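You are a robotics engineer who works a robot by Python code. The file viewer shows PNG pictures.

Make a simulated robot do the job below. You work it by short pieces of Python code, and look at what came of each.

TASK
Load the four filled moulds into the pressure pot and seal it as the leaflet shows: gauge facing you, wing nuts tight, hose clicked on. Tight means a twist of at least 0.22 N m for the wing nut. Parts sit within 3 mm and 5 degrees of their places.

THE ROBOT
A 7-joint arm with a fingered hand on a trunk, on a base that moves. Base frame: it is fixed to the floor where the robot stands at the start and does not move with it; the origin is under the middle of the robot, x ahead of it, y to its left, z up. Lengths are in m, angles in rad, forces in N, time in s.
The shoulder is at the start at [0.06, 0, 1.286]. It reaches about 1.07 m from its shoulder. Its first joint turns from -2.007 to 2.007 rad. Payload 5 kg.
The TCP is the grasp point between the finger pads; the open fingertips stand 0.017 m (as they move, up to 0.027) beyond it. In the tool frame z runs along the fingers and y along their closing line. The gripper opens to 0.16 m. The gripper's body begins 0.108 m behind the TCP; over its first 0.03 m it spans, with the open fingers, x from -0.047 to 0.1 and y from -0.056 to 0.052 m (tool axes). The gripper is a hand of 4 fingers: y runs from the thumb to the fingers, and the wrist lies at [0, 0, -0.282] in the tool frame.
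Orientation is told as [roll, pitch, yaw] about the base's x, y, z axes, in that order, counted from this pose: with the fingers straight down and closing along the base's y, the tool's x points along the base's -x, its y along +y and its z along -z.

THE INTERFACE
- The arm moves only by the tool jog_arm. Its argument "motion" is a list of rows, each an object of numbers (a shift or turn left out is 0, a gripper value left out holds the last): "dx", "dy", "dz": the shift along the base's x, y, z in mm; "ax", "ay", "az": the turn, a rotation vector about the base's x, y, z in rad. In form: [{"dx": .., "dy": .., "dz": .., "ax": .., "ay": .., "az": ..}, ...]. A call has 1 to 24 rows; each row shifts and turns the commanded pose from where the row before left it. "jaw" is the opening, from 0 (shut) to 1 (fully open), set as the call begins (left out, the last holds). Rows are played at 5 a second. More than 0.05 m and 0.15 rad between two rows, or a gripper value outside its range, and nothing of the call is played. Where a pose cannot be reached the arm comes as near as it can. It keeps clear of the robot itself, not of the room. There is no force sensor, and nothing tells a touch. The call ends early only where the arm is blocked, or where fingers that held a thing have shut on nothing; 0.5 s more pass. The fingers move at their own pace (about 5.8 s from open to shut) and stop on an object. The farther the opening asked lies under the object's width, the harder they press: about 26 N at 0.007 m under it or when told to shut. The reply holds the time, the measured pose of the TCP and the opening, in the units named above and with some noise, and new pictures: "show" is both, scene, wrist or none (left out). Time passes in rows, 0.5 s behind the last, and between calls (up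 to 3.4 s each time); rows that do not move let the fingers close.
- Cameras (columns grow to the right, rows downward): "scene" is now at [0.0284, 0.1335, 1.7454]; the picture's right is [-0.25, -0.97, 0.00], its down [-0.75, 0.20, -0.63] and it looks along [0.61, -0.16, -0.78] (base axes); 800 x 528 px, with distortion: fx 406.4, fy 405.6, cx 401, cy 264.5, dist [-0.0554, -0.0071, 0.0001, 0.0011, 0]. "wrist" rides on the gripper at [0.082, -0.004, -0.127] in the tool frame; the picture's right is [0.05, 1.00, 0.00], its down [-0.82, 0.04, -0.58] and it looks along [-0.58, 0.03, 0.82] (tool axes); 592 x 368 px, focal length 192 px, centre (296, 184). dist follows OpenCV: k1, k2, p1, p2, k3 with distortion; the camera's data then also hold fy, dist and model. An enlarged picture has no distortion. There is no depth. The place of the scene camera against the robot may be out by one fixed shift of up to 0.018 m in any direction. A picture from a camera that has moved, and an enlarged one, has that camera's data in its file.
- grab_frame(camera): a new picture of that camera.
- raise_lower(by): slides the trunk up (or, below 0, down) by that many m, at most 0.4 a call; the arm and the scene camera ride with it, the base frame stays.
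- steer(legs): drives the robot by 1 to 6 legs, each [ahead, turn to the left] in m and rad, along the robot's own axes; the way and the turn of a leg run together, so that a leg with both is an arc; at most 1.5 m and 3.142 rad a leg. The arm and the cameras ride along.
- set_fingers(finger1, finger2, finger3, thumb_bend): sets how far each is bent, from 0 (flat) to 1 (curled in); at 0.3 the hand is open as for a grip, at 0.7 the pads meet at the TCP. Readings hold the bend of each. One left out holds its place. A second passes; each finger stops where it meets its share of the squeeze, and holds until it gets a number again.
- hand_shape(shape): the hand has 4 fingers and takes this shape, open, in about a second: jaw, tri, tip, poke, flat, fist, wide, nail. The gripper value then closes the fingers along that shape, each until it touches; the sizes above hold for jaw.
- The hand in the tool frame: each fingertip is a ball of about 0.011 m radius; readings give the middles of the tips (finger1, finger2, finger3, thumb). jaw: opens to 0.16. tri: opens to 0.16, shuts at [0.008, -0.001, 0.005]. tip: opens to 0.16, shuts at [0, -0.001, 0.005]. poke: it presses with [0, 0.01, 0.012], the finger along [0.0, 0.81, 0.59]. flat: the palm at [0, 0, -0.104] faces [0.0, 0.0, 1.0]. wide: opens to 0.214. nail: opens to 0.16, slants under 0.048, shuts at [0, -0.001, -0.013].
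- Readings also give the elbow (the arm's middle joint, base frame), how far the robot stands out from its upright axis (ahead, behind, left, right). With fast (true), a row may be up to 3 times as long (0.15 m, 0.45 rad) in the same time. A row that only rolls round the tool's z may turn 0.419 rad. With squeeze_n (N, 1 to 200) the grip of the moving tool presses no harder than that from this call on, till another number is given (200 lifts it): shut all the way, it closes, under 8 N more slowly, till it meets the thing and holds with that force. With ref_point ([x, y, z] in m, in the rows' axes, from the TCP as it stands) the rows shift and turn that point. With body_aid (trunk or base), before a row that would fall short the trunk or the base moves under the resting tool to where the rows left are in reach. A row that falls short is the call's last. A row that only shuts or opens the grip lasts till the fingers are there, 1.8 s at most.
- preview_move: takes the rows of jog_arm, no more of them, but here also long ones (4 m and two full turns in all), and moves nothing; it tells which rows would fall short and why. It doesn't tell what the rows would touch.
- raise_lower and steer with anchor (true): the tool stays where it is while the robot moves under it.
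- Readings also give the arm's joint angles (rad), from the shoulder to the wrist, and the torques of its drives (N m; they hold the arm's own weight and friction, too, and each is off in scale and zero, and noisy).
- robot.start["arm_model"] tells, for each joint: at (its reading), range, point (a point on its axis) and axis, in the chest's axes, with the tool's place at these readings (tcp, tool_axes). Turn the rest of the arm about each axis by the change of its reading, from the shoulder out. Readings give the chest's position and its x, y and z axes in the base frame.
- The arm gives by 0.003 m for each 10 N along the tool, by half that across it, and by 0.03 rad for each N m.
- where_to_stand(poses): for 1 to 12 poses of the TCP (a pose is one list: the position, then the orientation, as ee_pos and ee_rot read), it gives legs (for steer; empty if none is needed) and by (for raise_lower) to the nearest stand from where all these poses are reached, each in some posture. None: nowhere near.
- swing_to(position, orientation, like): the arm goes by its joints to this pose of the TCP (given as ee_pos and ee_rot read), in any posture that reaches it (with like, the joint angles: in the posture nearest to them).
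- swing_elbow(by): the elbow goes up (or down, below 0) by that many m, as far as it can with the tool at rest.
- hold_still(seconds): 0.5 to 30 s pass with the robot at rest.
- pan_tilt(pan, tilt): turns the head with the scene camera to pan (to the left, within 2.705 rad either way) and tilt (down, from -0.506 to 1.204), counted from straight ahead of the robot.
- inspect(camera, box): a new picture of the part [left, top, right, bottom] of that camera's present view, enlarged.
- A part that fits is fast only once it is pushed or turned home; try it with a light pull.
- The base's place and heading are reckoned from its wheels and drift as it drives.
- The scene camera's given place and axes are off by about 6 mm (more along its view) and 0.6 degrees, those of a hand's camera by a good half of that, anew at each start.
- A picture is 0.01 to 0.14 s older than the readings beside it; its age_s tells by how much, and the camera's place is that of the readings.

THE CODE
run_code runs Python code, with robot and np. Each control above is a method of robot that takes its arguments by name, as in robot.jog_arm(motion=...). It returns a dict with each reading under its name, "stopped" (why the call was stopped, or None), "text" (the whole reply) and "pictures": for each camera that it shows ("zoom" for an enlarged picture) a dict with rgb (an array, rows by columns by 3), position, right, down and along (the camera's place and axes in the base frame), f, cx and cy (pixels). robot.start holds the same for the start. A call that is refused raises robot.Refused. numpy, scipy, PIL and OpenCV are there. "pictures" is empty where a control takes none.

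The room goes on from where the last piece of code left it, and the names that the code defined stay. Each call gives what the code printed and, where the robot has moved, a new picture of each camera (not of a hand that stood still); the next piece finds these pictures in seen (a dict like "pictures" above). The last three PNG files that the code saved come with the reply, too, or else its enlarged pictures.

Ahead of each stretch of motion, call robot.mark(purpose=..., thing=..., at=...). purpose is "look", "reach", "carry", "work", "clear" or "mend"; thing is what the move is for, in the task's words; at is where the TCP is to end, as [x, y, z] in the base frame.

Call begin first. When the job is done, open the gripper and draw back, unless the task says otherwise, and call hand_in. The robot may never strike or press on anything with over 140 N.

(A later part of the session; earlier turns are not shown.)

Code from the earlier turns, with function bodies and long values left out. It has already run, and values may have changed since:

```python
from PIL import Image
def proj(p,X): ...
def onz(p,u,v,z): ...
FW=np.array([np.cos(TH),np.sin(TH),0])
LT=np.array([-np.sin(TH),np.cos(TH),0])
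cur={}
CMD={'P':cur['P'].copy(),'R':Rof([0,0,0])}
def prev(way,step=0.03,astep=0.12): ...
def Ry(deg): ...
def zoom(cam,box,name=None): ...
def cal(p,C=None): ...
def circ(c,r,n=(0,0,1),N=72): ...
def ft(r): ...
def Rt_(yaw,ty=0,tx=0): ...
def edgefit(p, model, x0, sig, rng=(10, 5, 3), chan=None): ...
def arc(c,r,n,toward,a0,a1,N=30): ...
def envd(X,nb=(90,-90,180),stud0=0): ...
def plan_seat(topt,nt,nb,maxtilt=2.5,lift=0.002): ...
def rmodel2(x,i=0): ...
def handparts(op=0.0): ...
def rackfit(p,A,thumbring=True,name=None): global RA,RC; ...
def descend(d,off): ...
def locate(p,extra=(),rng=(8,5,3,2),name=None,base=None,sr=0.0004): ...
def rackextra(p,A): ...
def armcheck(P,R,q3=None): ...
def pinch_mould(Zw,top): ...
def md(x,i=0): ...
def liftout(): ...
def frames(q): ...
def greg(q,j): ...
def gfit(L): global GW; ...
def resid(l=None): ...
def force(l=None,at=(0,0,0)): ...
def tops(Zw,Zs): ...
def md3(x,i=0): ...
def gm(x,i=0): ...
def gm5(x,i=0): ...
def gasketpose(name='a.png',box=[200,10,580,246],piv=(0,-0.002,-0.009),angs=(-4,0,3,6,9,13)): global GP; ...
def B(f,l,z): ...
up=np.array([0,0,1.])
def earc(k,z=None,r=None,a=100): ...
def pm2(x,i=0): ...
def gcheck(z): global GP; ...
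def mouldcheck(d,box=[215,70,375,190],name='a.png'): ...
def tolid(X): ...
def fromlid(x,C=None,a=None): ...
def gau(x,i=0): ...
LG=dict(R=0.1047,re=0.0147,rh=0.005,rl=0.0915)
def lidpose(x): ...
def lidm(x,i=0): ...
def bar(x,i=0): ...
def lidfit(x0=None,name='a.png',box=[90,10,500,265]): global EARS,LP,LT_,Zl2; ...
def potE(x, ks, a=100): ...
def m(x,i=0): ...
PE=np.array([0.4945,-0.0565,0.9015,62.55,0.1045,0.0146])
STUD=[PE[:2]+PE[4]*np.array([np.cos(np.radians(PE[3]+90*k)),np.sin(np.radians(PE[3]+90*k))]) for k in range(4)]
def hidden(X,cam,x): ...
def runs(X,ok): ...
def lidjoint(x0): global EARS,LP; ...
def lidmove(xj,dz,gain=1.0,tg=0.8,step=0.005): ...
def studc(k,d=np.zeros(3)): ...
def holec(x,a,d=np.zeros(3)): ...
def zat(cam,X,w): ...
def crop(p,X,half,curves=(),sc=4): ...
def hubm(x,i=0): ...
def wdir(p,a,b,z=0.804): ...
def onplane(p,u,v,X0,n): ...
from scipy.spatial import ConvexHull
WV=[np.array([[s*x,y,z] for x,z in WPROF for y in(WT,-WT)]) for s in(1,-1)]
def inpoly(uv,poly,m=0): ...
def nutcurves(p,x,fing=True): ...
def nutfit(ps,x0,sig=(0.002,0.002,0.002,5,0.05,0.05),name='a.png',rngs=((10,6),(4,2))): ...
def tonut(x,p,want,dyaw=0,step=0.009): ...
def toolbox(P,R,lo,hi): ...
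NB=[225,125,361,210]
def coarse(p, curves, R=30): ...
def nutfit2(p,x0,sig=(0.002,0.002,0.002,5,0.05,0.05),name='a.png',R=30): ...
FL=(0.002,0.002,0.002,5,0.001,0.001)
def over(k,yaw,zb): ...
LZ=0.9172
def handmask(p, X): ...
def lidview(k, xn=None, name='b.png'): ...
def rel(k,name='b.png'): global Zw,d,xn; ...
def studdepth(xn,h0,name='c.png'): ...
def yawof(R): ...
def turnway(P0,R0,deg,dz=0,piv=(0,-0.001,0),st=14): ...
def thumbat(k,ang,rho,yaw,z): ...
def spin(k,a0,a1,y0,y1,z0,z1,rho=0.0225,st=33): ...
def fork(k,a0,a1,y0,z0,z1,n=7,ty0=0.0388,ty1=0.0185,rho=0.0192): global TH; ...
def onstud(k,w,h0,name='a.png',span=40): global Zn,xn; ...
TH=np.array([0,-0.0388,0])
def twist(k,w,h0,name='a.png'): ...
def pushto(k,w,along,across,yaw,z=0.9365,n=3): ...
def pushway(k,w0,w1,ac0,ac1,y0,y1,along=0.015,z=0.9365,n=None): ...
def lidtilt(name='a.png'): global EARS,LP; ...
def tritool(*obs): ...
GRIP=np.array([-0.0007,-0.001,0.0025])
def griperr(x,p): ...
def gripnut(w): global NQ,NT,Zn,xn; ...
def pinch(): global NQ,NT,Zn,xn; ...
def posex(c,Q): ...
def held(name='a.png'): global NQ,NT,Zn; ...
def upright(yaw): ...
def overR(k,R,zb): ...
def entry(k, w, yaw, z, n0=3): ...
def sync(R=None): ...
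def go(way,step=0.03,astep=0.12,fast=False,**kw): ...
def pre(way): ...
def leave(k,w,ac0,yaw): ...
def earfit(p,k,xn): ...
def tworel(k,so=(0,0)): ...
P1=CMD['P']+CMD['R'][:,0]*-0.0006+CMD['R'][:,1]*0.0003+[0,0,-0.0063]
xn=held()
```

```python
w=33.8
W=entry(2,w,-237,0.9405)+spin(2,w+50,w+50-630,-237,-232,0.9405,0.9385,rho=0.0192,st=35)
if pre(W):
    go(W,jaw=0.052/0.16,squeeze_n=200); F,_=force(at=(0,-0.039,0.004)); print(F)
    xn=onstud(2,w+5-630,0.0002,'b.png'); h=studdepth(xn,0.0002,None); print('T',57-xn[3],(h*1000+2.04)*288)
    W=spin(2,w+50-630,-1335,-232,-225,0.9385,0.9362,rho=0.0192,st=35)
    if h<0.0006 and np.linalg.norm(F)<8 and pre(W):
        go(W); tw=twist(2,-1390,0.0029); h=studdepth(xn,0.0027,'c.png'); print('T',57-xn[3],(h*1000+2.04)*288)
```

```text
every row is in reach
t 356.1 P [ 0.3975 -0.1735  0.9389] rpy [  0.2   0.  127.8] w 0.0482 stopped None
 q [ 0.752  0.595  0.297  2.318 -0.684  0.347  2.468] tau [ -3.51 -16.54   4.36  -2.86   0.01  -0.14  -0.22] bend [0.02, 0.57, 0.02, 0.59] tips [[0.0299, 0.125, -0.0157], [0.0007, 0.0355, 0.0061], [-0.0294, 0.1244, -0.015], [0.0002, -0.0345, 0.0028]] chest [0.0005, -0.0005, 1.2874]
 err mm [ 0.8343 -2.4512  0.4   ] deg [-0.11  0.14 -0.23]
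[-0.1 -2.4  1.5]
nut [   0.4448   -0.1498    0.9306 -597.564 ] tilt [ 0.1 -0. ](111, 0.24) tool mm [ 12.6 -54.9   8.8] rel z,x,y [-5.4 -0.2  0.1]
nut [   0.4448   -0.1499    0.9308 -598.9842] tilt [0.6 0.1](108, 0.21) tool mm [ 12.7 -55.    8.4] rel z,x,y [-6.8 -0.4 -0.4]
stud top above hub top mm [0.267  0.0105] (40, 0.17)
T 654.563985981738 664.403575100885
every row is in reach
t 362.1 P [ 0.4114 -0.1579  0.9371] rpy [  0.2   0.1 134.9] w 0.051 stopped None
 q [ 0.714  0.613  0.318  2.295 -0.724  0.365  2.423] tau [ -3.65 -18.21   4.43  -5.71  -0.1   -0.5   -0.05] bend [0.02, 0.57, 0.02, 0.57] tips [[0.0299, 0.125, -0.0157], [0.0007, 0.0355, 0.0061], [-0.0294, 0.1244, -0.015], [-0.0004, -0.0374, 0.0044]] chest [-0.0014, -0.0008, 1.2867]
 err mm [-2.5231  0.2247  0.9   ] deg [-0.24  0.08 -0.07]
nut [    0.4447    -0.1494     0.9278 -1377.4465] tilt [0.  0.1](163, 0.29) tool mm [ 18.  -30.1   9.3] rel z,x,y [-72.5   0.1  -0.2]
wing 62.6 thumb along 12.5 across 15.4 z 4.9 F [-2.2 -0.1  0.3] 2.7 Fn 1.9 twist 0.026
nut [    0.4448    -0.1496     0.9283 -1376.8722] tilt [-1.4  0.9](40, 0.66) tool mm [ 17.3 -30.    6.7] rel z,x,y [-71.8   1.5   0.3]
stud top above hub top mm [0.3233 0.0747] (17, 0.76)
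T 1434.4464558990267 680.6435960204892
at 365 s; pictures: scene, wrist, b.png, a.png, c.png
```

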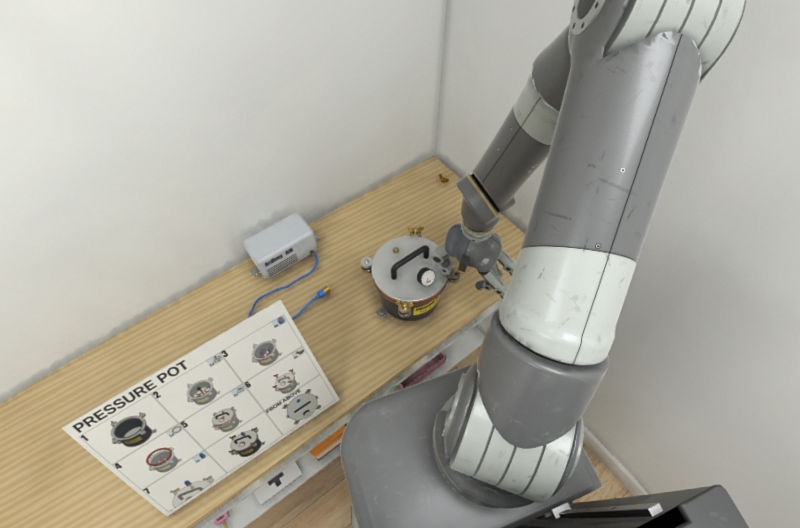

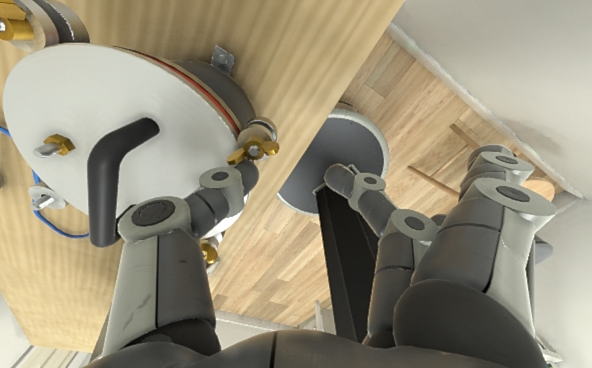

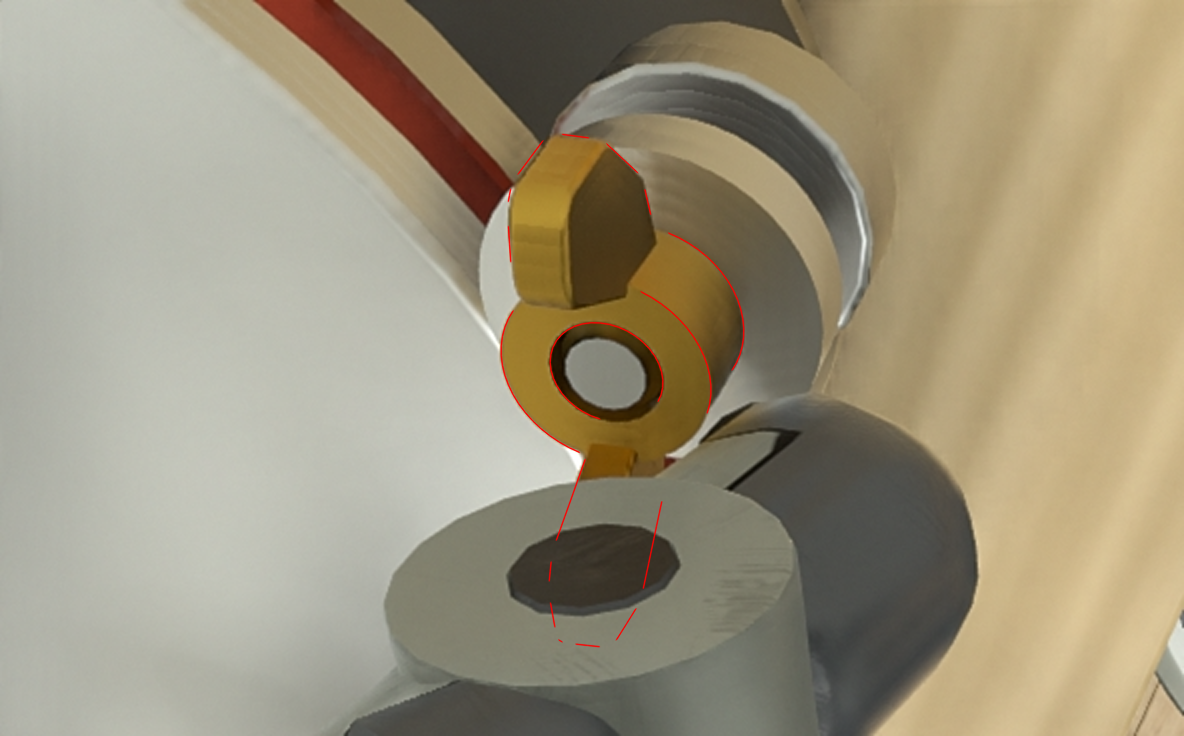

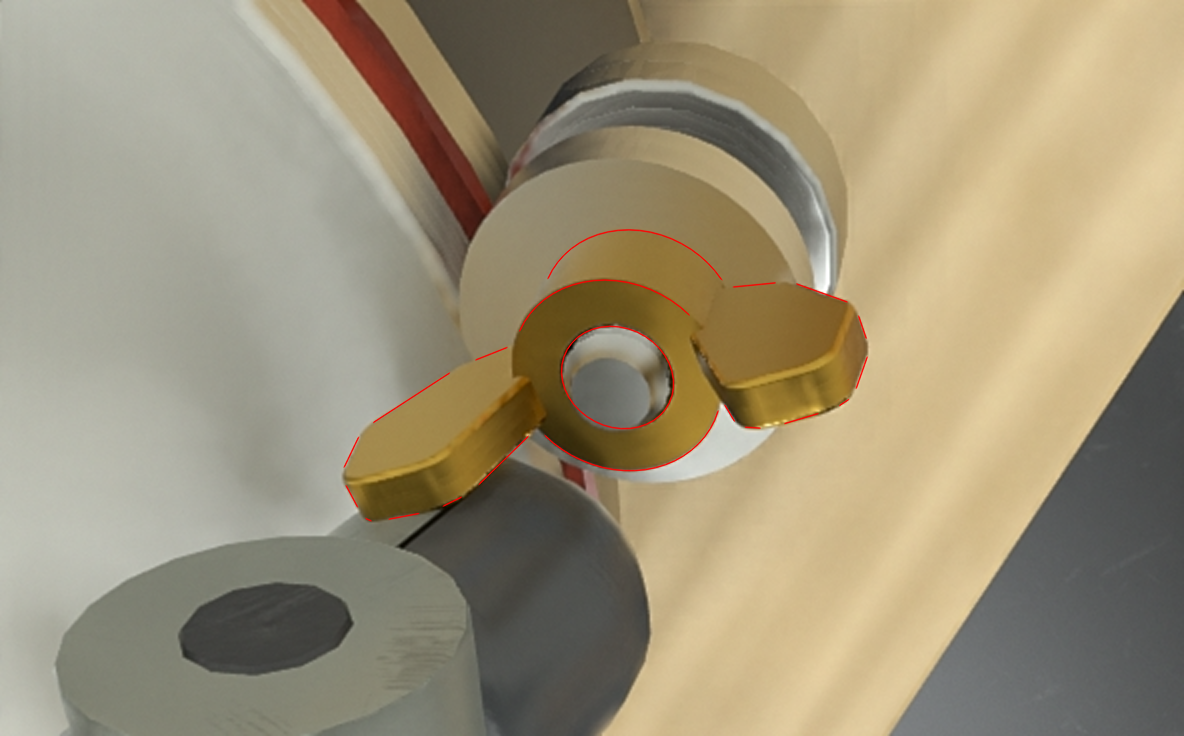

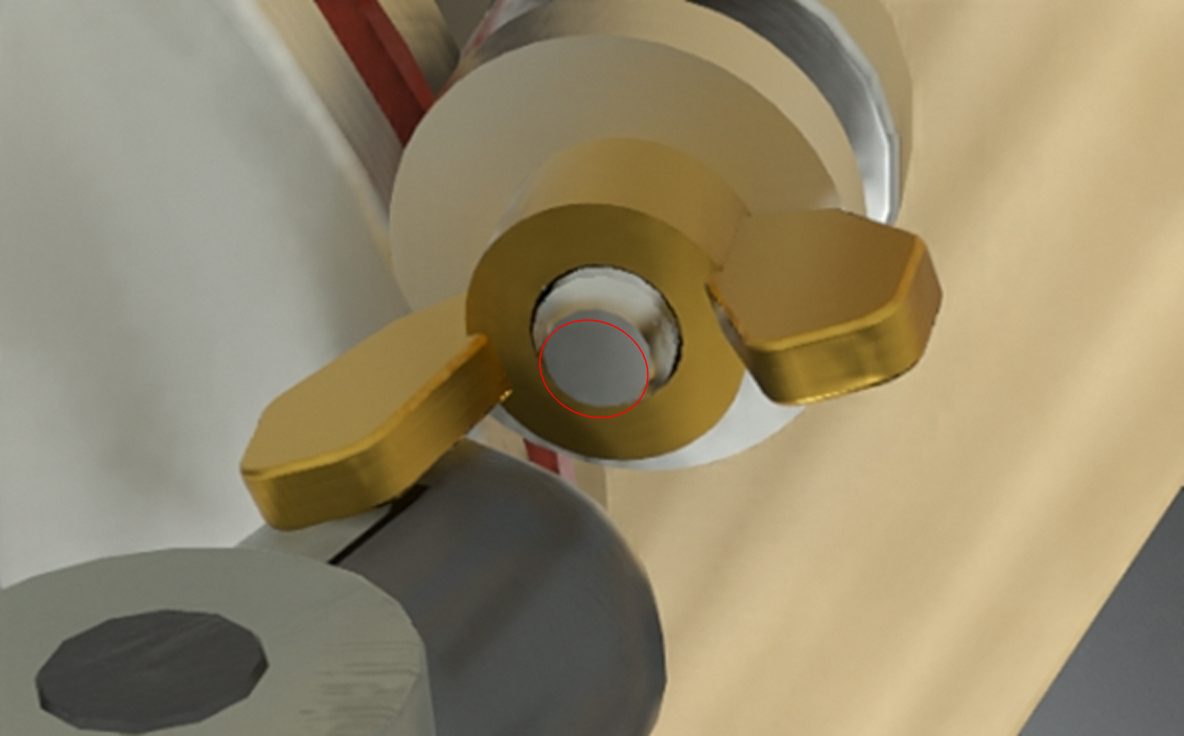

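```python
xn=onstud(2,62,0.0029,None); h=studdepth(xn,0.0027,None); print('T',1497-xn[3],(h*1000+2.04)*288)
def scenenuts(ks,ws,name='a.png'):
    T=[]
    for k,w in zip(ks,ws):
        p=zat('scene',[*STUD[k],0.93],90); x=nutfit2(p,[*STUD[k],0.9272,w,0,0],(0.002,0.002,0.0005,10,0.01,0.01),None,R=12); T.append(p['rgb'][120:400,260:540])
    Image.fromarray(np.hstack(T)).save(name)
scenenuts([1,3],[-118.7,72.5]); Zs=zoom('scene',[340,222,482,316],'b.png')
```

```text
nut [ 0.445  -0.1504  0.9257 62.4035] tilt [0. 0.](162, 0.38) tool mm [ 17.9 -29.7   9.2] rel z,x,y [-72.5  -0.1  -0.1]
nut [ 0.4451 -0.1504  0.9259 62.4569] tilt [-0.2  0.2](156, 0.3) tool mm [ 18.  -29.8   9. ] rel z,x,y [-72.5   0.1  -0.1]
stud top above hub top mm [2.9161 0.0083] (40, 0.33)
T 1434.5964736137225 1427.3693175315016
nut [   0.4019   -0.0089    0.9265 -114.8571] tilt [-0.3 -0.4](172, 0.28)
nut [ 0.5913 -0.1065  0.922  73.4348] tilt [-0.3 -0.6](172, 0.25)
at 375 s; pictures: a.png, b.png
```

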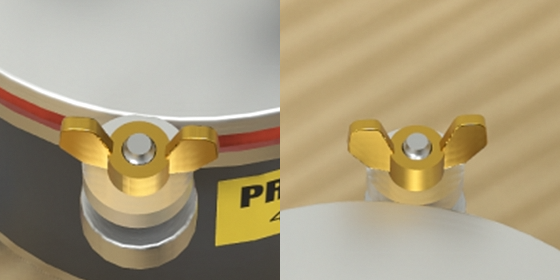

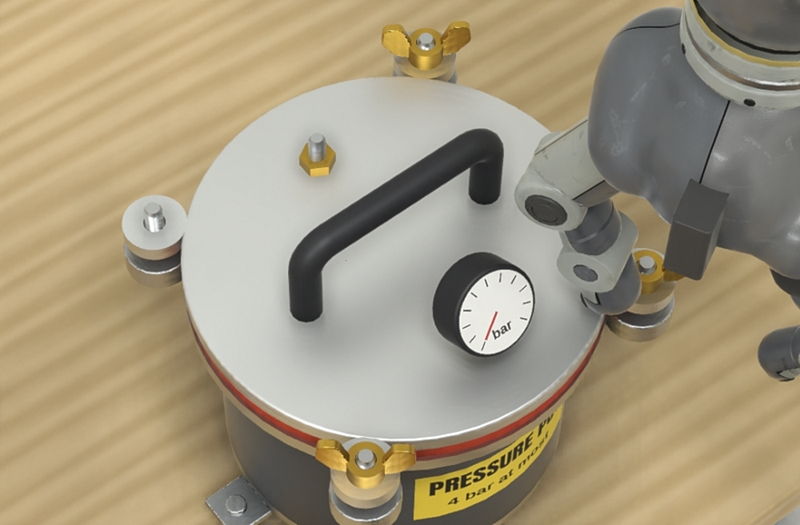

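```python
A1=zoom('scene',[355,245,445,304],'a.png'); A2=zoom('scene',[355,245,445,304],'b.png'); A3=zoom('wrist',[0,0,330,205],'c.png')
print(np.abs(A1['rgb'].astype(float)-A2['rgb']).mean())
```

```text
0.817313492063492
at 376 s; pictures: a.png, b.png, c.png
```

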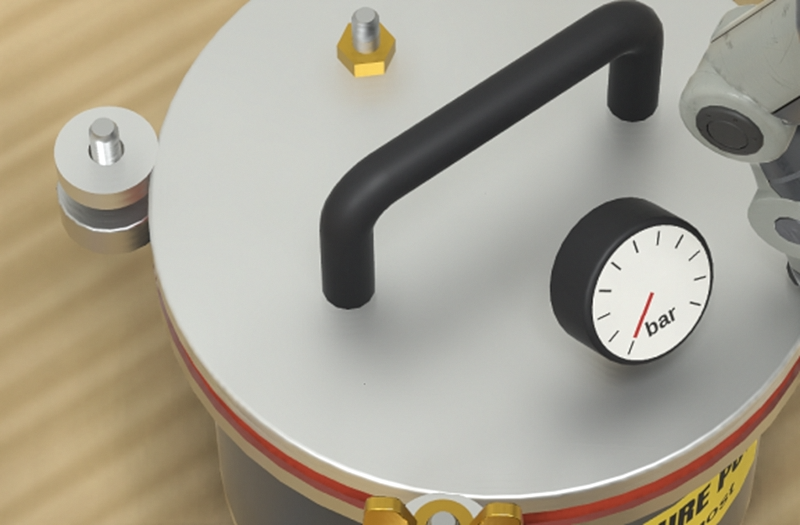

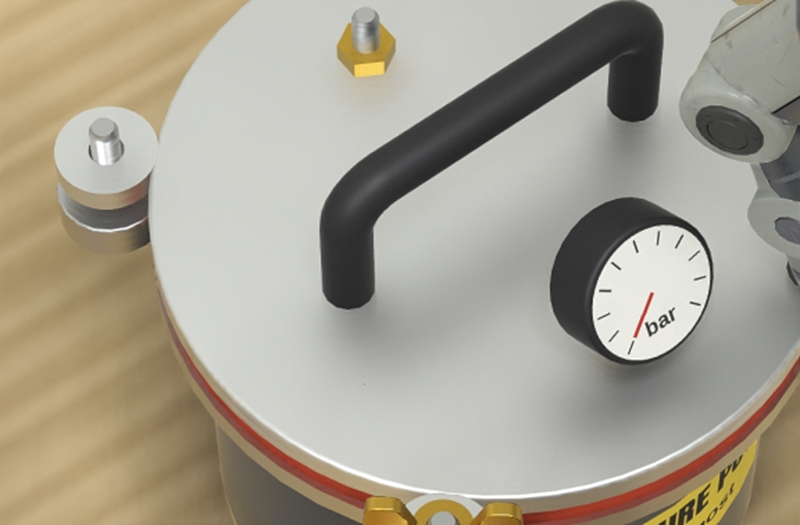

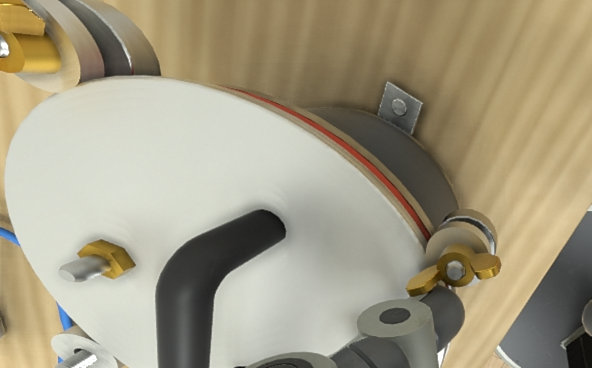

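```python
W=pushway(2,63,-20,0.0128,0.007,-225,-222,along=0.0148,z=0.937,n=5)+pushway(2,-20,-74,0.007,0.0015,-222,-236,along=0.0158,z=0.937,n=5)
go(W); tw=twist(2,-50,0.0033); print('T',1497-xn[3])
```

```text
t 378.7 P [ 0.4246 -0.1762  0.9387] rpy [ -0.1   0.1 125.6] w 0.0606 stopped None
 q [ 0.752  0.632  0.325  2.243 -0.682  0.396  2.485] tau [  7.82 -21.94  -9.86  -7.83  -1.7    2.12   0.55] bend [0.02, 0.57, 0.02, 0.53] tips [[0.0299, 0.125, -0.0157], [0.0007, 0.0355, 0.0061], [-0.0294, 0.1244, -0.015], [0.0001, -0.0481, 0.0051]] chest [0.0014, 0.0027, 1.2878]
 err mm [4.6415 9.5059 1.7   ] deg [-0.03 -0.16  1.65]
nut [  0.4443  -0.1491   0.9268 -39.0306] tilt [ 0.9 -0. ](120, 0.41) tool mm [ -9.4 -30.4  10.7] rel z,x,y [-164.8   -0.3   -0.9]
wing -39.0 thumb along 13.7 across 14.6 z 5.7 F [ 8.2 23.9  0.9] 1.7 Fn 23.7 twist 0.343
T 1536.030586843944
at 379 s; pictures: scene, wrist, a.png
```

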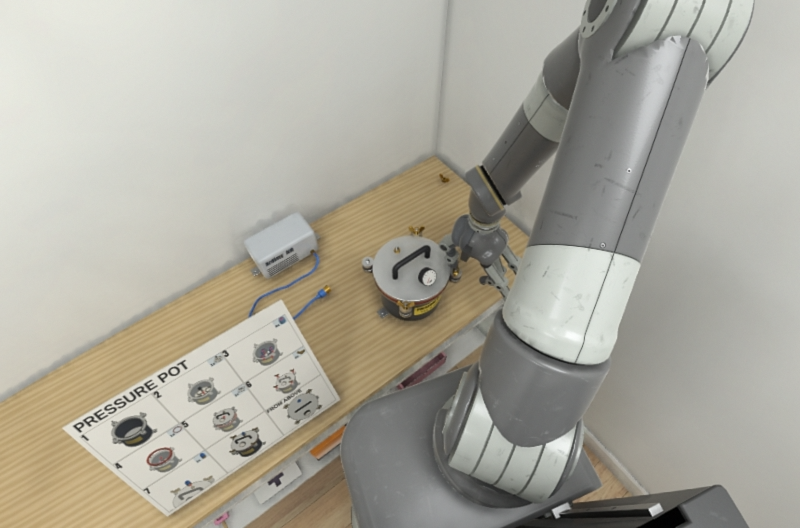

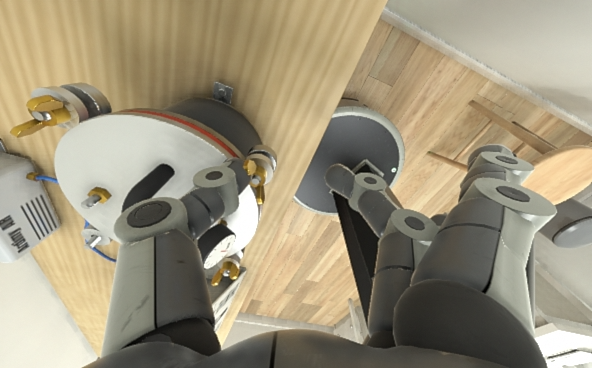

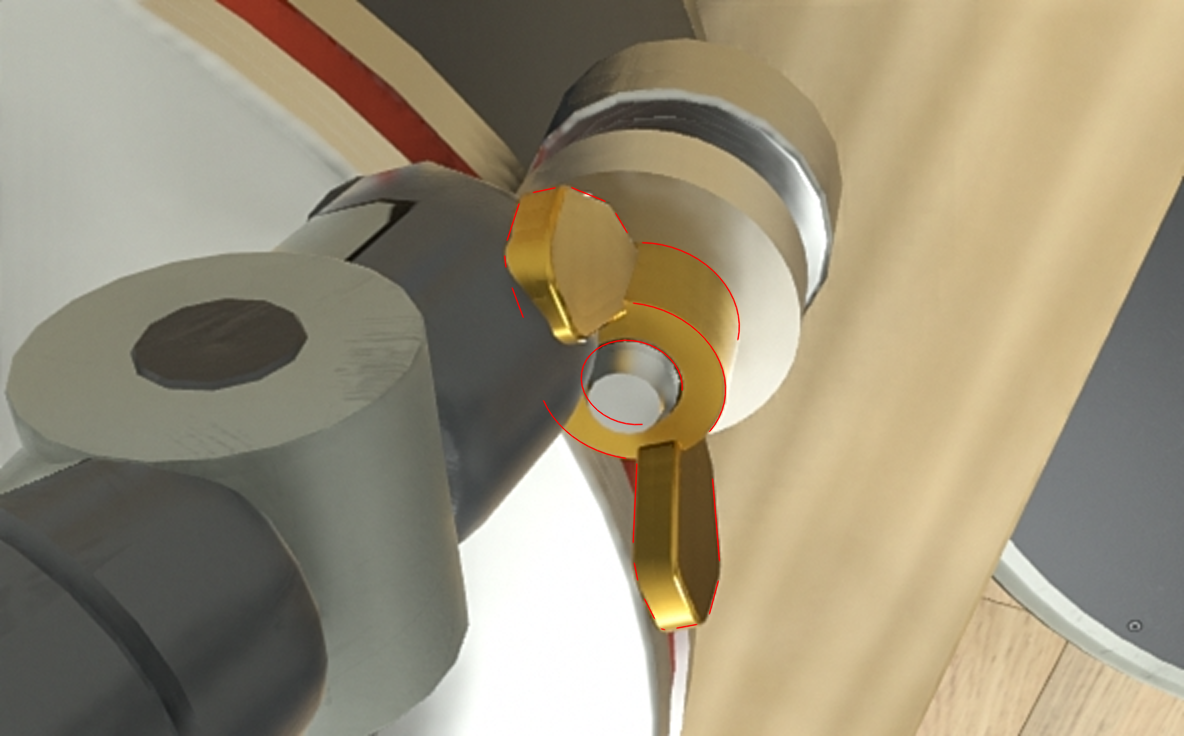

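```python
W=pushway(2,-39,-62,-0.0078,-0.012,-236,-244,along=0.0155,z=0.937,n=3)
go(W); tw=twist(2,-57,0.0034); print('T',1497-xn[3])
```

```text
t 380.5 P [ 0.4224 -0.1728  0.9358] rpy [ -0.7   0.1 117.9] w 0.0567 stopped None
 q [ 0.728  0.618  0.291  2.264 -0.625  0.358  2.588] tau [ 13.93 -19.4  -20.13   1.18  -2.07   6.84   0.56] bend [0.02, 0.57, 0.02, 0.55] tips [[0.0299, 0.125, -0.0157], [0.0007, 0.0355, 0.0061], [-0.0294, 0.1244, -0.015], [0.0003, -0.0463, 0.0049]] chest [0.003, 0.0037, 1.2859]
 err mm [14.2636 12.7629 -1.2   ] deg [ 0.21 -0.66  1.86]
nut [  0.4448  -0.1493   0.9269 -52.9903] tilt [ 0.6 -0. ](115, 0.39) tool mm [ -9.9 -32.   10.2] rel z,x,y [-170.8    0.4   -0.8]
wing -53.0 thumb along 12.3 across 12.4 z 5.5 F [29.2 32.3 -2. ] 1.9 Fn 42.8 twist 0.544
T 1549.9903404970348
at 381 s; pictures: scene, wrist, a.png
```

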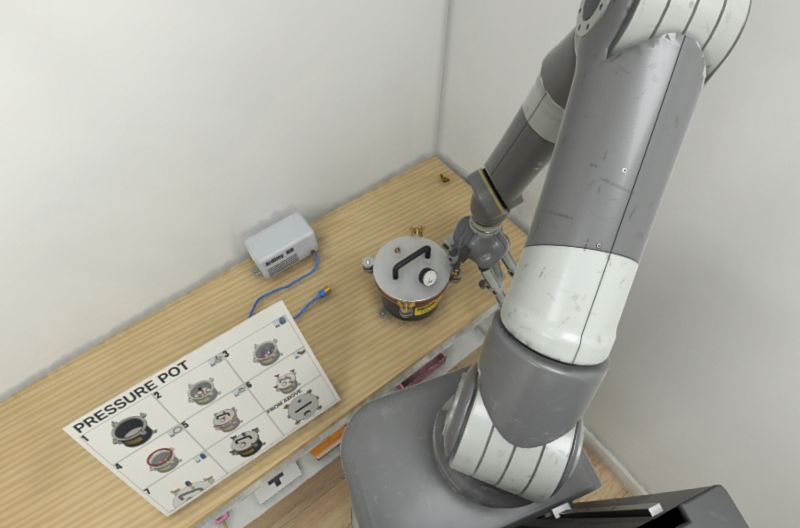

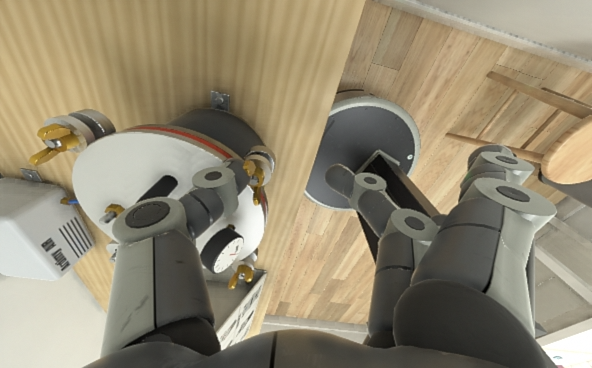

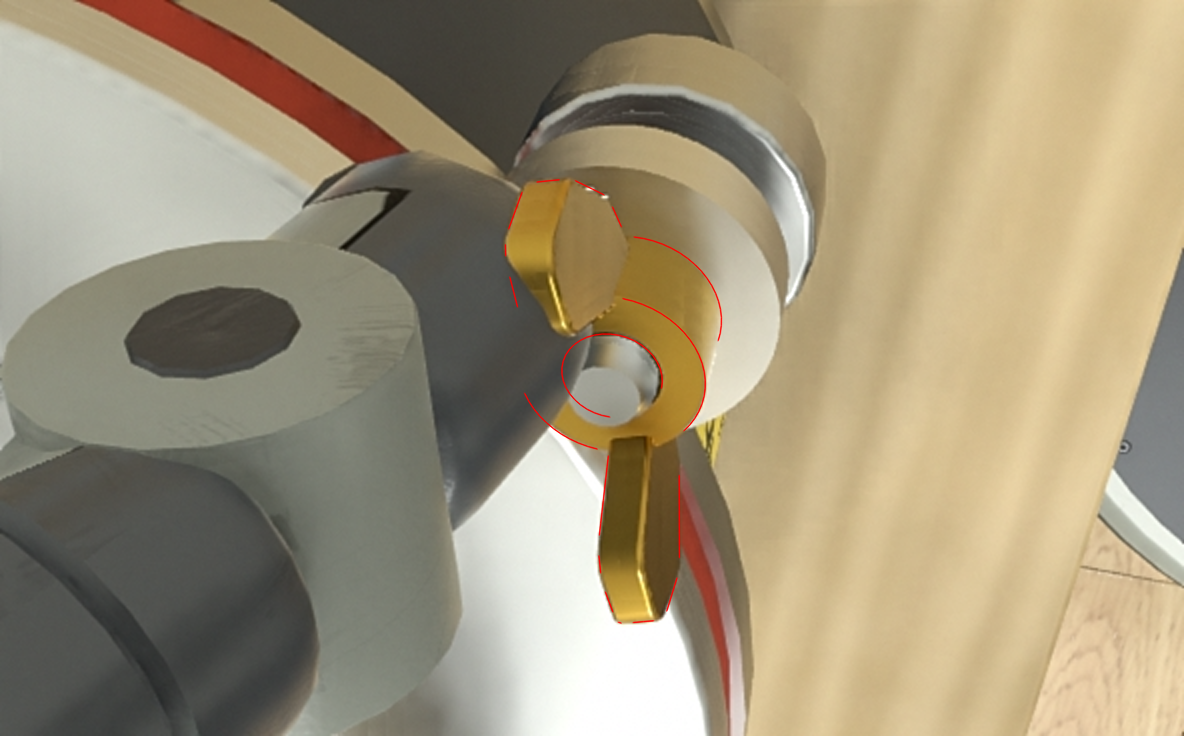

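```python
import inspect
print(np.array(cur['fingertips']),TH)
A=thumbat(3,72.5+62,0.022,-195,0.963)
W=leave(2,-53,-0.014,-244)
print(W[-1][0],A[0])
mid=(W[-1][0]+A[0])/2; 
W2=[(np.array([*(W[-1][0][:2]*0.8+A[0][:2]*0.2),0.985]),Ry(-236),0.04,0.3),(np.array([*(W[-1][0][:2]*0.15+A[0][:2]*0.85),0.985]),Ry(-201),0.04,0.3),(A[0],A[1],0.02,0.3)]
prev(W+W2)
```

```text
[[ 0.0299  0.125  -0.0157]
 [ 0.0007  0.0355  0.0061]
 [-0.0294  0.1244 -0.015 ]
 [ 0.0003 -0.0463  0.0049]] [ 0.     -0.0388  0.    ]
[ 0.4334 -0.1679  0.9625] [ 0.5618 -0.1265  0.963 ]
every row is in reach
fingertips at the last pose, as now bent (base frame): [[0.558, -0.255, 0.978], [0.552, -0.161, 0.957], [0.501, -0.238, 0.978], [0.573, -0.083, 0.958]]
at 381 s; pictures: scene, wrist
```

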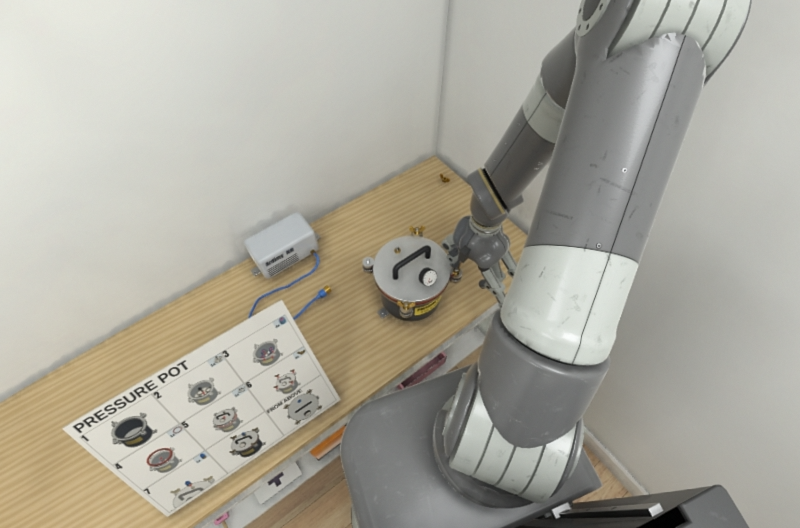

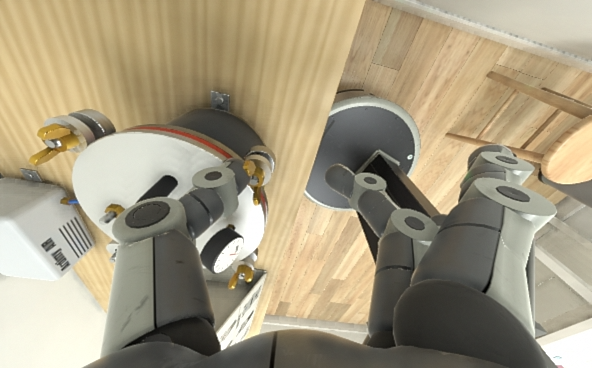

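```python
robot.mark(purpose='reach',thing='back-right wing nut',at=[float(v) for v in A[0]])
W2=[(np.array([*(W[-1][0][:2]*0.8+A[0][:2]*0.2),0.988]),Ry(-236),0.04,0.3),(np.array([*(W[-1][0][:2]*0.15+A[0][:2]*0.85),0.988]),Ry(-201),0.04,0.3),(A[0],A[1],0.02,0.3)]
go(W+W2,fast=True)
x=onstud(3,72.5,0.003,'a.png'); print(x,force())
scenenuts([1,2,3],[-115,-53,72],'b.png')
```

```text
t 383.2 P [ 0.5607 -0.1238  0.965 ] rpy [  0.3   0.1 165.2] w 0.0517 stopped None
 q [ 0.667  0.764  0.527  1.906 -0.826  0.745  1.895] tau [ -2.51 -22.36   5.65  -6.9   -0.19  -0.14  -0.1 ] bend [0.02, 0.57, 0.02, 0.57] tips [[0.0299, 0.125, -0.0157], [0.0007, 0.0355, 0.0061], [-0.0294, 0.1244, -0.015], [-0.0005, -0.038, 0.0041]] chest [0.0004, -0.0008, 1.2879]
 err mm [-1.0725  2.6582  2.    ] deg [-0.29  0.02  0.18]
nut [ 0.5866 -0.1061  0.9266 73.6678] tilt [0. 0.](171, 0.31) tool mm [ 21.7 -26.5  37. ] rel z,x,y [-91.5  -0.3  -0.3]
[ 0.5866 -0.1061  0.9266 73.6678  0.0008  0.0002] (array([-0.1,  0.9,  0.3]), 0.9)
nut [   0.404    -0.0096    0.9217 -113.0175] tilt [-0.2 -0.2](172, 0.26)
nut [  0.4463  -0.1498   0.9269 -51.9037] tilt [ 0.6 -0.2](136, 0.3)
nut [ 0.5876 -0.105   0.927  73.7774] tilt [-0.6 -1.1](85, 0.28)
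at 383 s; pictures: scene, wrist, a.png, b.png
```

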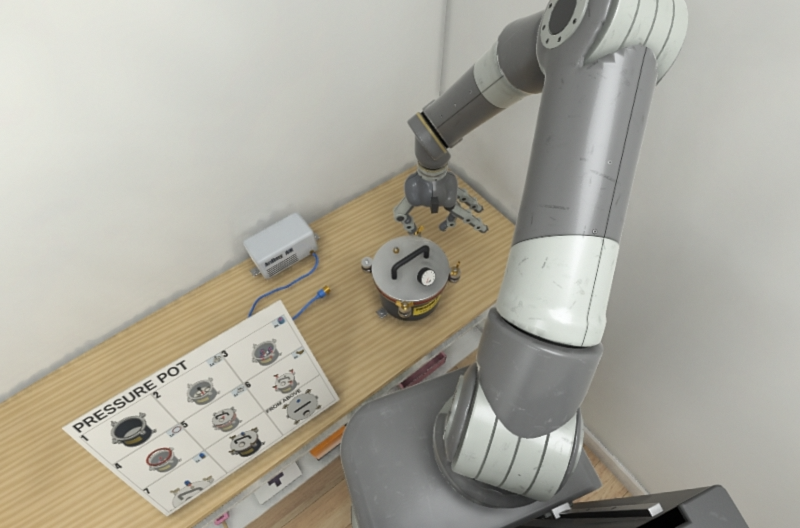

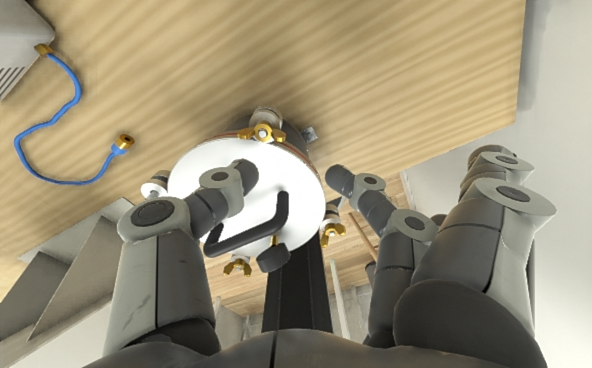

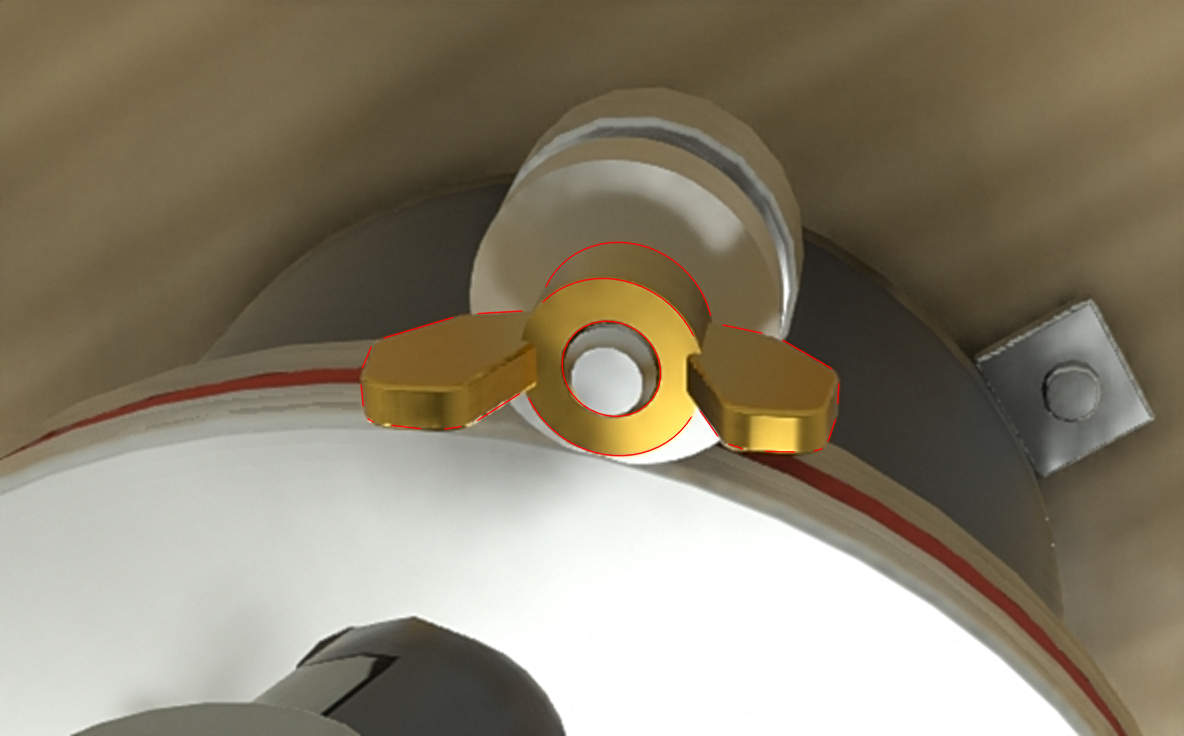

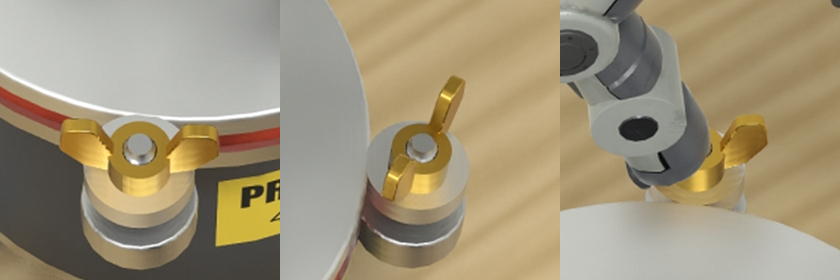

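```python
W=[thumbat(3,73+58,0.022,-195,0.949),thumbat(3,73+55,0.0215,-195,0.9365)]+pushway(3,85,73,0.0135,0.0128,-195,-195,n=1)+pushway(3,73,10,0.0128,0.008,-195,-205,n=4)+pushway(3,10,-40,0.008,0.0015,-205,-222,n=5)
robot.mark(purpose='work',thing='back-right wing nut',at=[float(v) for v in W[-1][0]])
if pre(W):
    go(W); twist(3,-38,0.0034)
```

```text
every row is in reach
t 386.1 P [ 0.5747 -0.1304  0.9351] rpy [ -0.5   0.1 139.3] w 0.057 stopped None
 q [ 0.588  0.82   0.414  1.845 -0.723  0.681  2.278] tau [  6.39 -26.79  -4.36  -9.6   -2.17   0.31   0.39] bend [0.02, 0.57, 0.02, 0.55] tips [[0.0299, 0.125, -0.0157], [0.0007, 0.0355, 0.0061], [-0.0294, 0.1244, -0.015], [0.0003, -0.0454, 0.0047]] chest [0.0002, 0.0015, 1.2868]
 err mm [ 0.9727 11.5986 -1.4   ] deg [ 0.31 -0.35  1.34]
nut [  0.5865  -0.1037   0.9272 -13.3954] tilt [0.6 0. ](125, 0.38) tool mm [ -7.  -29.1   8.8] rel z,x,y [-152.6    0.    -0.5]
wing -13.4 thumb along 14.0 across 11.1 z 4.3 F [ 0.9 16.4  0.4] 1.2 Fn 16.2 twist 0.232
at 386 s; pictures: scene, wrist, a.png
```

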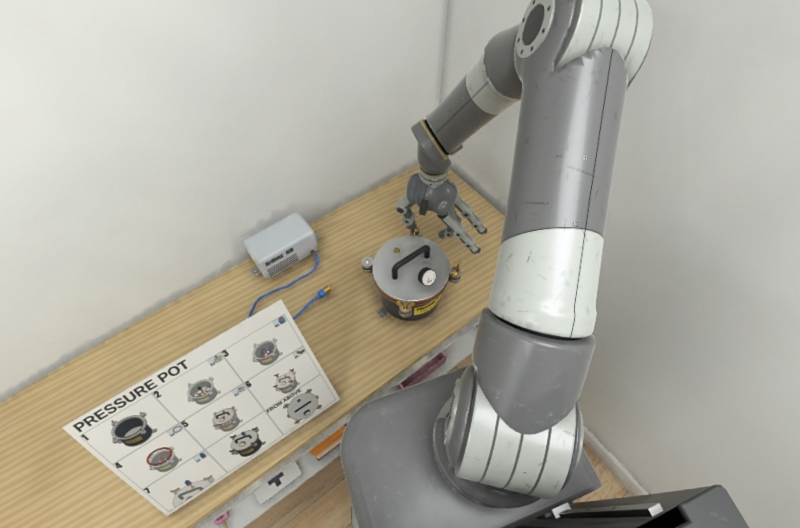

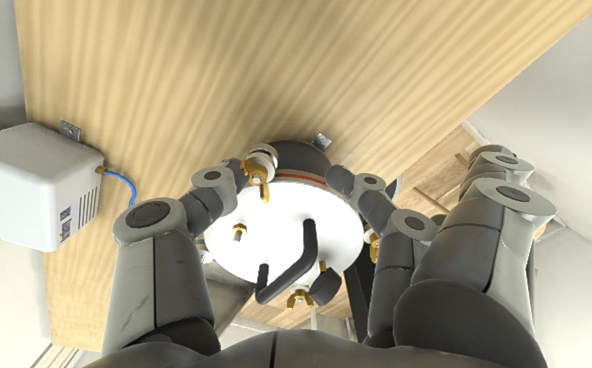

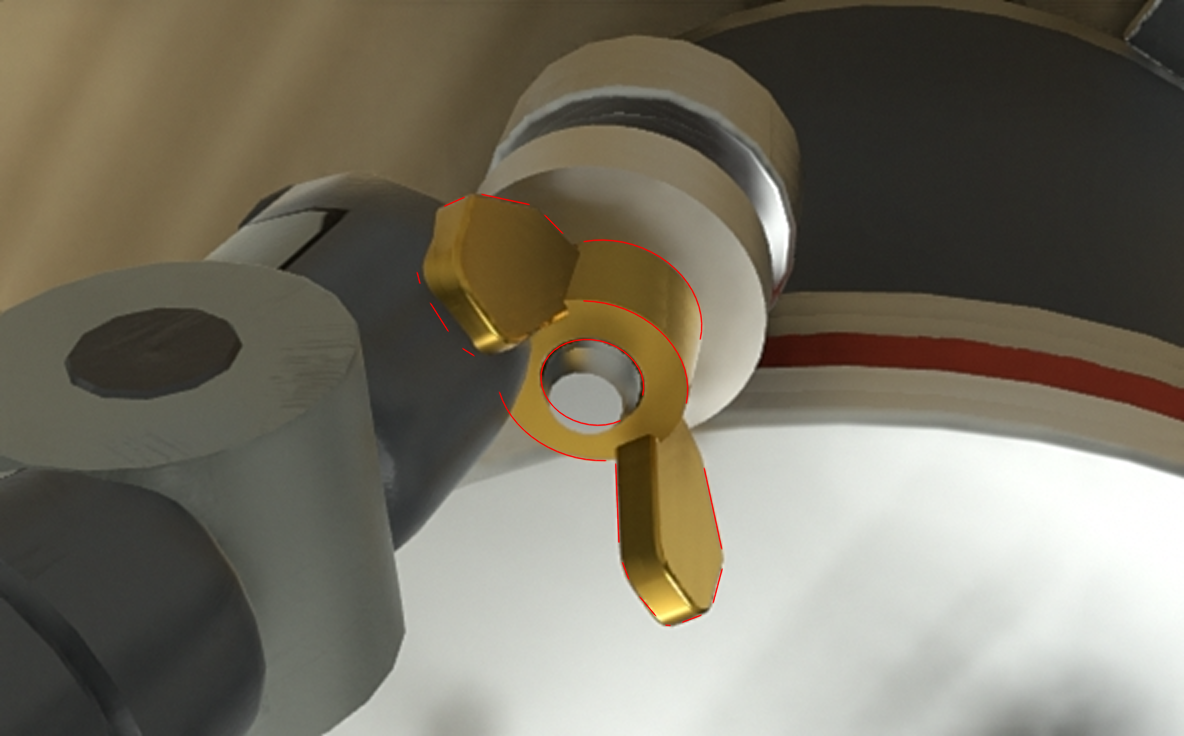

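```python
def tp(k,w,al,ac,yaw,z=0.9365): return thumbat(k,w+np.degrees(np.arctan2(ac,al)),np.hypot(al,ac),yaw,z)
W=[tp(3,-40,0.015+0.0035*s,0.0015-0.0155*s,-222-4*s,0.9365+0.001*s) for s in (0.25,0.5,0.75,1)]
if pre(W):
    go(W); twist(3,-35,0.0034)
```

```text
every row is in reach
t 387.5 P [ 0.5688 -0.1358  0.9363] rpy [ -0.2  -0.3 135.7] w 0.0601 stopped None
 q [ 0.59   0.813  0.4    1.85  -0.698  0.677  2.313] tau [ 15.91 -27.99 -16.95  -9.69  -4.3    2.77   0.59] bend [0.02, 0.57, 0.02, 0.54] tips [[0.0299, 0.125, -0.0157], [0.0007, 0.0355, 0.0061], [-0.0294, 0.1244, -0.015], [0.0007, -0.0467, 0.0044]] chest [0.0011, 0.0033, 1.2874]
 err mm [ 4.3029 18.4408 -1.2   ] deg [0.32 0.08 1.68]
nut [  0.5872  -0.1041   0.9255 -32.1459] tilt [ 0.1 -0. ](101, 0.47) tool mm [ -9.8 -32.5   9.8] rel z,x,y [-167.7    0.2   -0. ]
wing -32.1 thumb along 13.3 across 11.6 z 5.4 F [11.3 33.5 -2.2] 3.4 Fn 34.4 twist 0.473
at 388 s; pictures: scene, wrist, a.png
```

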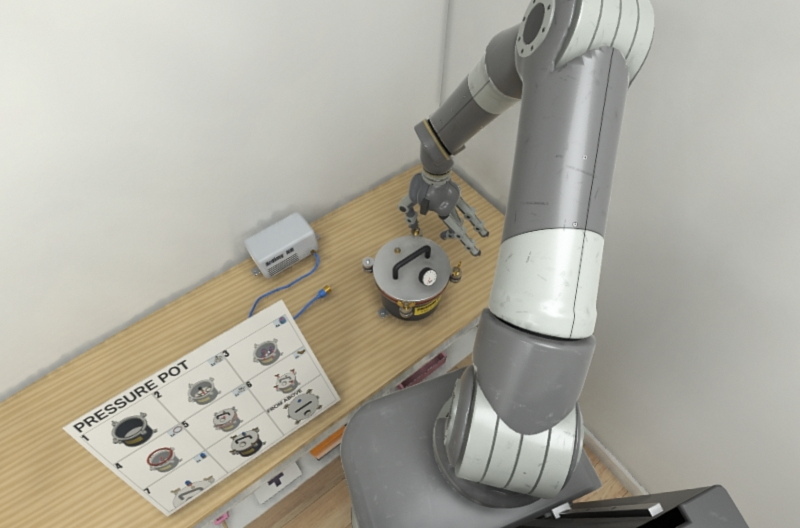

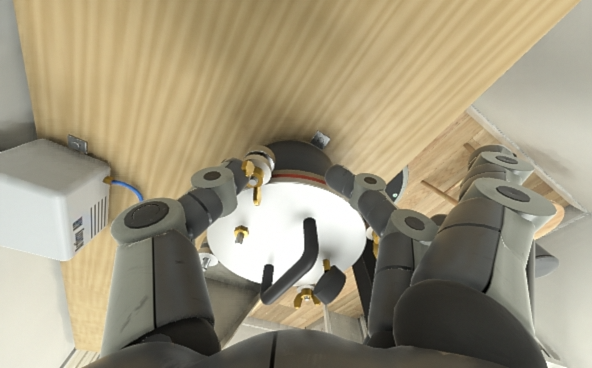

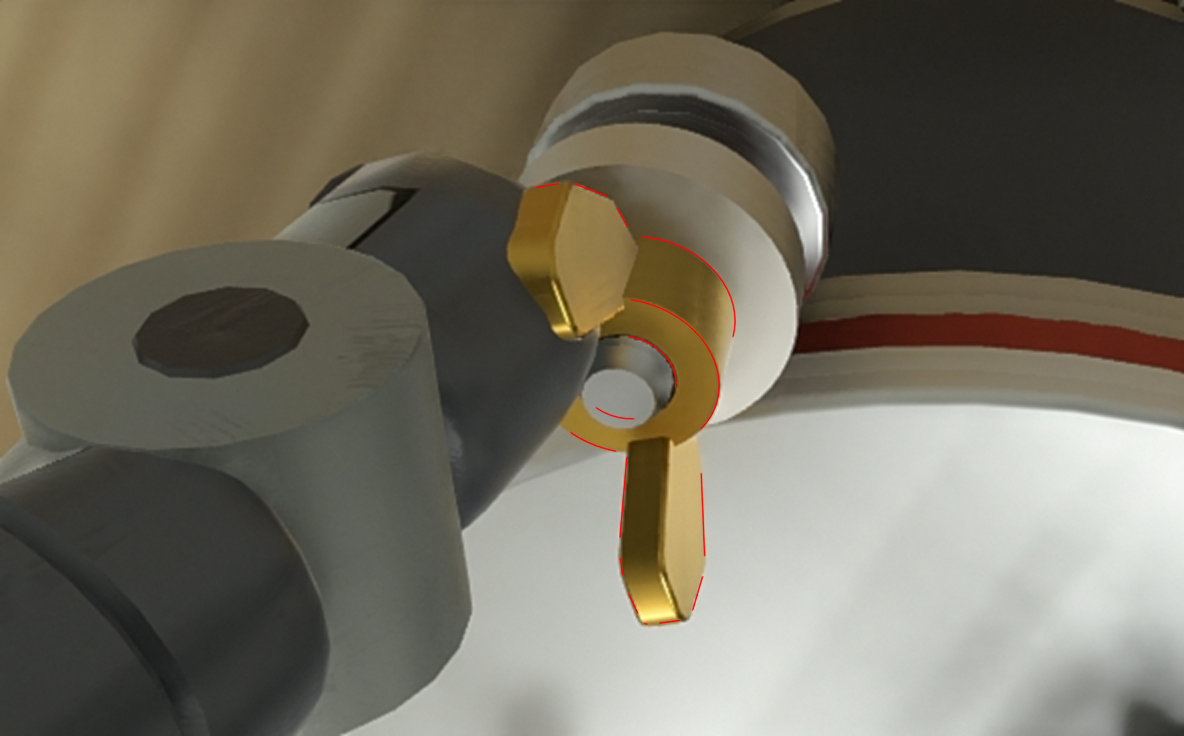

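```python
N4=np.array([0.8429,-0.3006,0.7922]); print(GRIP,FL,NB)
for ty in (20,25,30,35,40):
    R=Rt_(-243.3,ty); G=N4+[0,0,0.0055]-R@GRIP; wr=G+R@[0,0,-0.282]
    print(ty,G,wr,np.linalg.norm(wr-[0.06,0,1.286]),'cam lat',[(round((G+R@np.array(c))[:2]@LT[:2],3),round((G+R@np.array(c))[:2]@FW[:2],3)) for c in ([0.1,-0.056,-0.108],[0.1,0.052,-0.108],[0.05,-0.08,0],[0.045,0.135,0])])
    prev([(CMD['P']+[0,0,0.05],None),(G,R)])
```

```text
[-0.0007 -0.001   0.0025] (0.002, 0.002, 0.002, 5, 0.001, 0.001) [225, 125, 361, 210]
20 [ 0.8419 -0.3009  0.8003] [ 0.7986 -0.2147  1.0653] 0.8001988593056272 cam lat [(np.float64(-0.556), np.float64(0.8)), (np.float64(-0.577), np.float64(0.694)), (np.float64(-0.541), np.float64(0.821)), (np.float64(-0.579), np.float64(0.61))]
would fall short: row 15 (row 15: the arm is stretched; short by 0.019 m and 0.017 rad; the last pose is in reach with the trunk moved by -0.1 m; with body_aid the robot looks for a place from which the rows are in reach)
fingertips at the last pose, as now bent (base frame): [[0.74, -0.377, 0.825], [0.81, -0.319, 0.795], [0.716, -0.327, 0.804], [0.883, -0.283, 0.795]]
25 [ 0.8418 -0.3007  0.8003] [ 0.7883 -0.1942  1.0558] 0.7880747481576288 cam lat [(np.float64(-0.544), np.float64(0.798)), (np.float64(-0.565), np.float64(0.692)), (np.float64(-0.539), np.float64(0.821)), (np.float64(-0.578), np.float64(0.61))]
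would fall short: row 15 (row 15: the arm is stretched; short by 0.004 m and 0.0 rad; the last pose is in reach with the trunk moved by -0.05 m; with body_aid the robot looks for a place from which the rows are in reach)
fingertips at the last pose, as now bent (base frame): [[0.739, -0.376, 0.827], [0.81, -0.319, 0.795], [0.716, -0.327, 0.801], [0.883, -0.283, 0.795]]
30 [ 0.8417 -0.3005  0.8002] [ 0.7784 -0.1745  1.0444] 0.7777231539915772 cam lat [(np.float64(-0.531), np.float64(0.795)), (np.float64(-0.553), np.float64(0.689)), (np.float64(-0.537), np.float64(0.821)), (np.float64(-0.576), np.float64(0.609))]
every row is in reach
fingertips at the last pose, as now bent (base frame): [[0.738, -0.372, 0.829], [0.811, -0.319, 0.795], [0.716, -0.325, 0.798], [0.883, -0.282, 0.796]]
35 [ 0.8416 -0.3003  0.8001] [ 0.7689 -0.1558  1.0312] 0.7692958193389484 cam lat [(np.float64(-0.519), np.float64(0.792)), (np.float64(-0.54), np.float64(0.687)), (np.float64(-0.534), np.float64(0.82)), (np.float64(-0.573), np.float64(0.609))]
every row is in reach
fingertips at the last pose, as now bent (base frame): [[0.737, -0.37, 0.83], [0.811, -0.319, 0.795], [0.716, -0.325, 0.795], [0.883, -0.282, 0.796]]
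40 [ 0.8415 -0.3001  0.8001] [ 0.7601 -0.1382  1.0161] 0.7629215491751367 cam lat [(np.float64(-0.506), np.float64(0.79)), (np.float64(-0.527), np.float64(0.684)), (np.float64(-0.532), np.float64(0.82)), (np.float64(-0.571), np.float64(0.608))]
every row is in reach
fingertips at the last pose, as now bent (base frame): [[0.736, -0.367, 0.831], [0.811, -0.319, 0.796], [0.716, -0.326, 0.792], [0.883, -0.283, 0.796]]
at 388 s; pictures: scene, wrist
```

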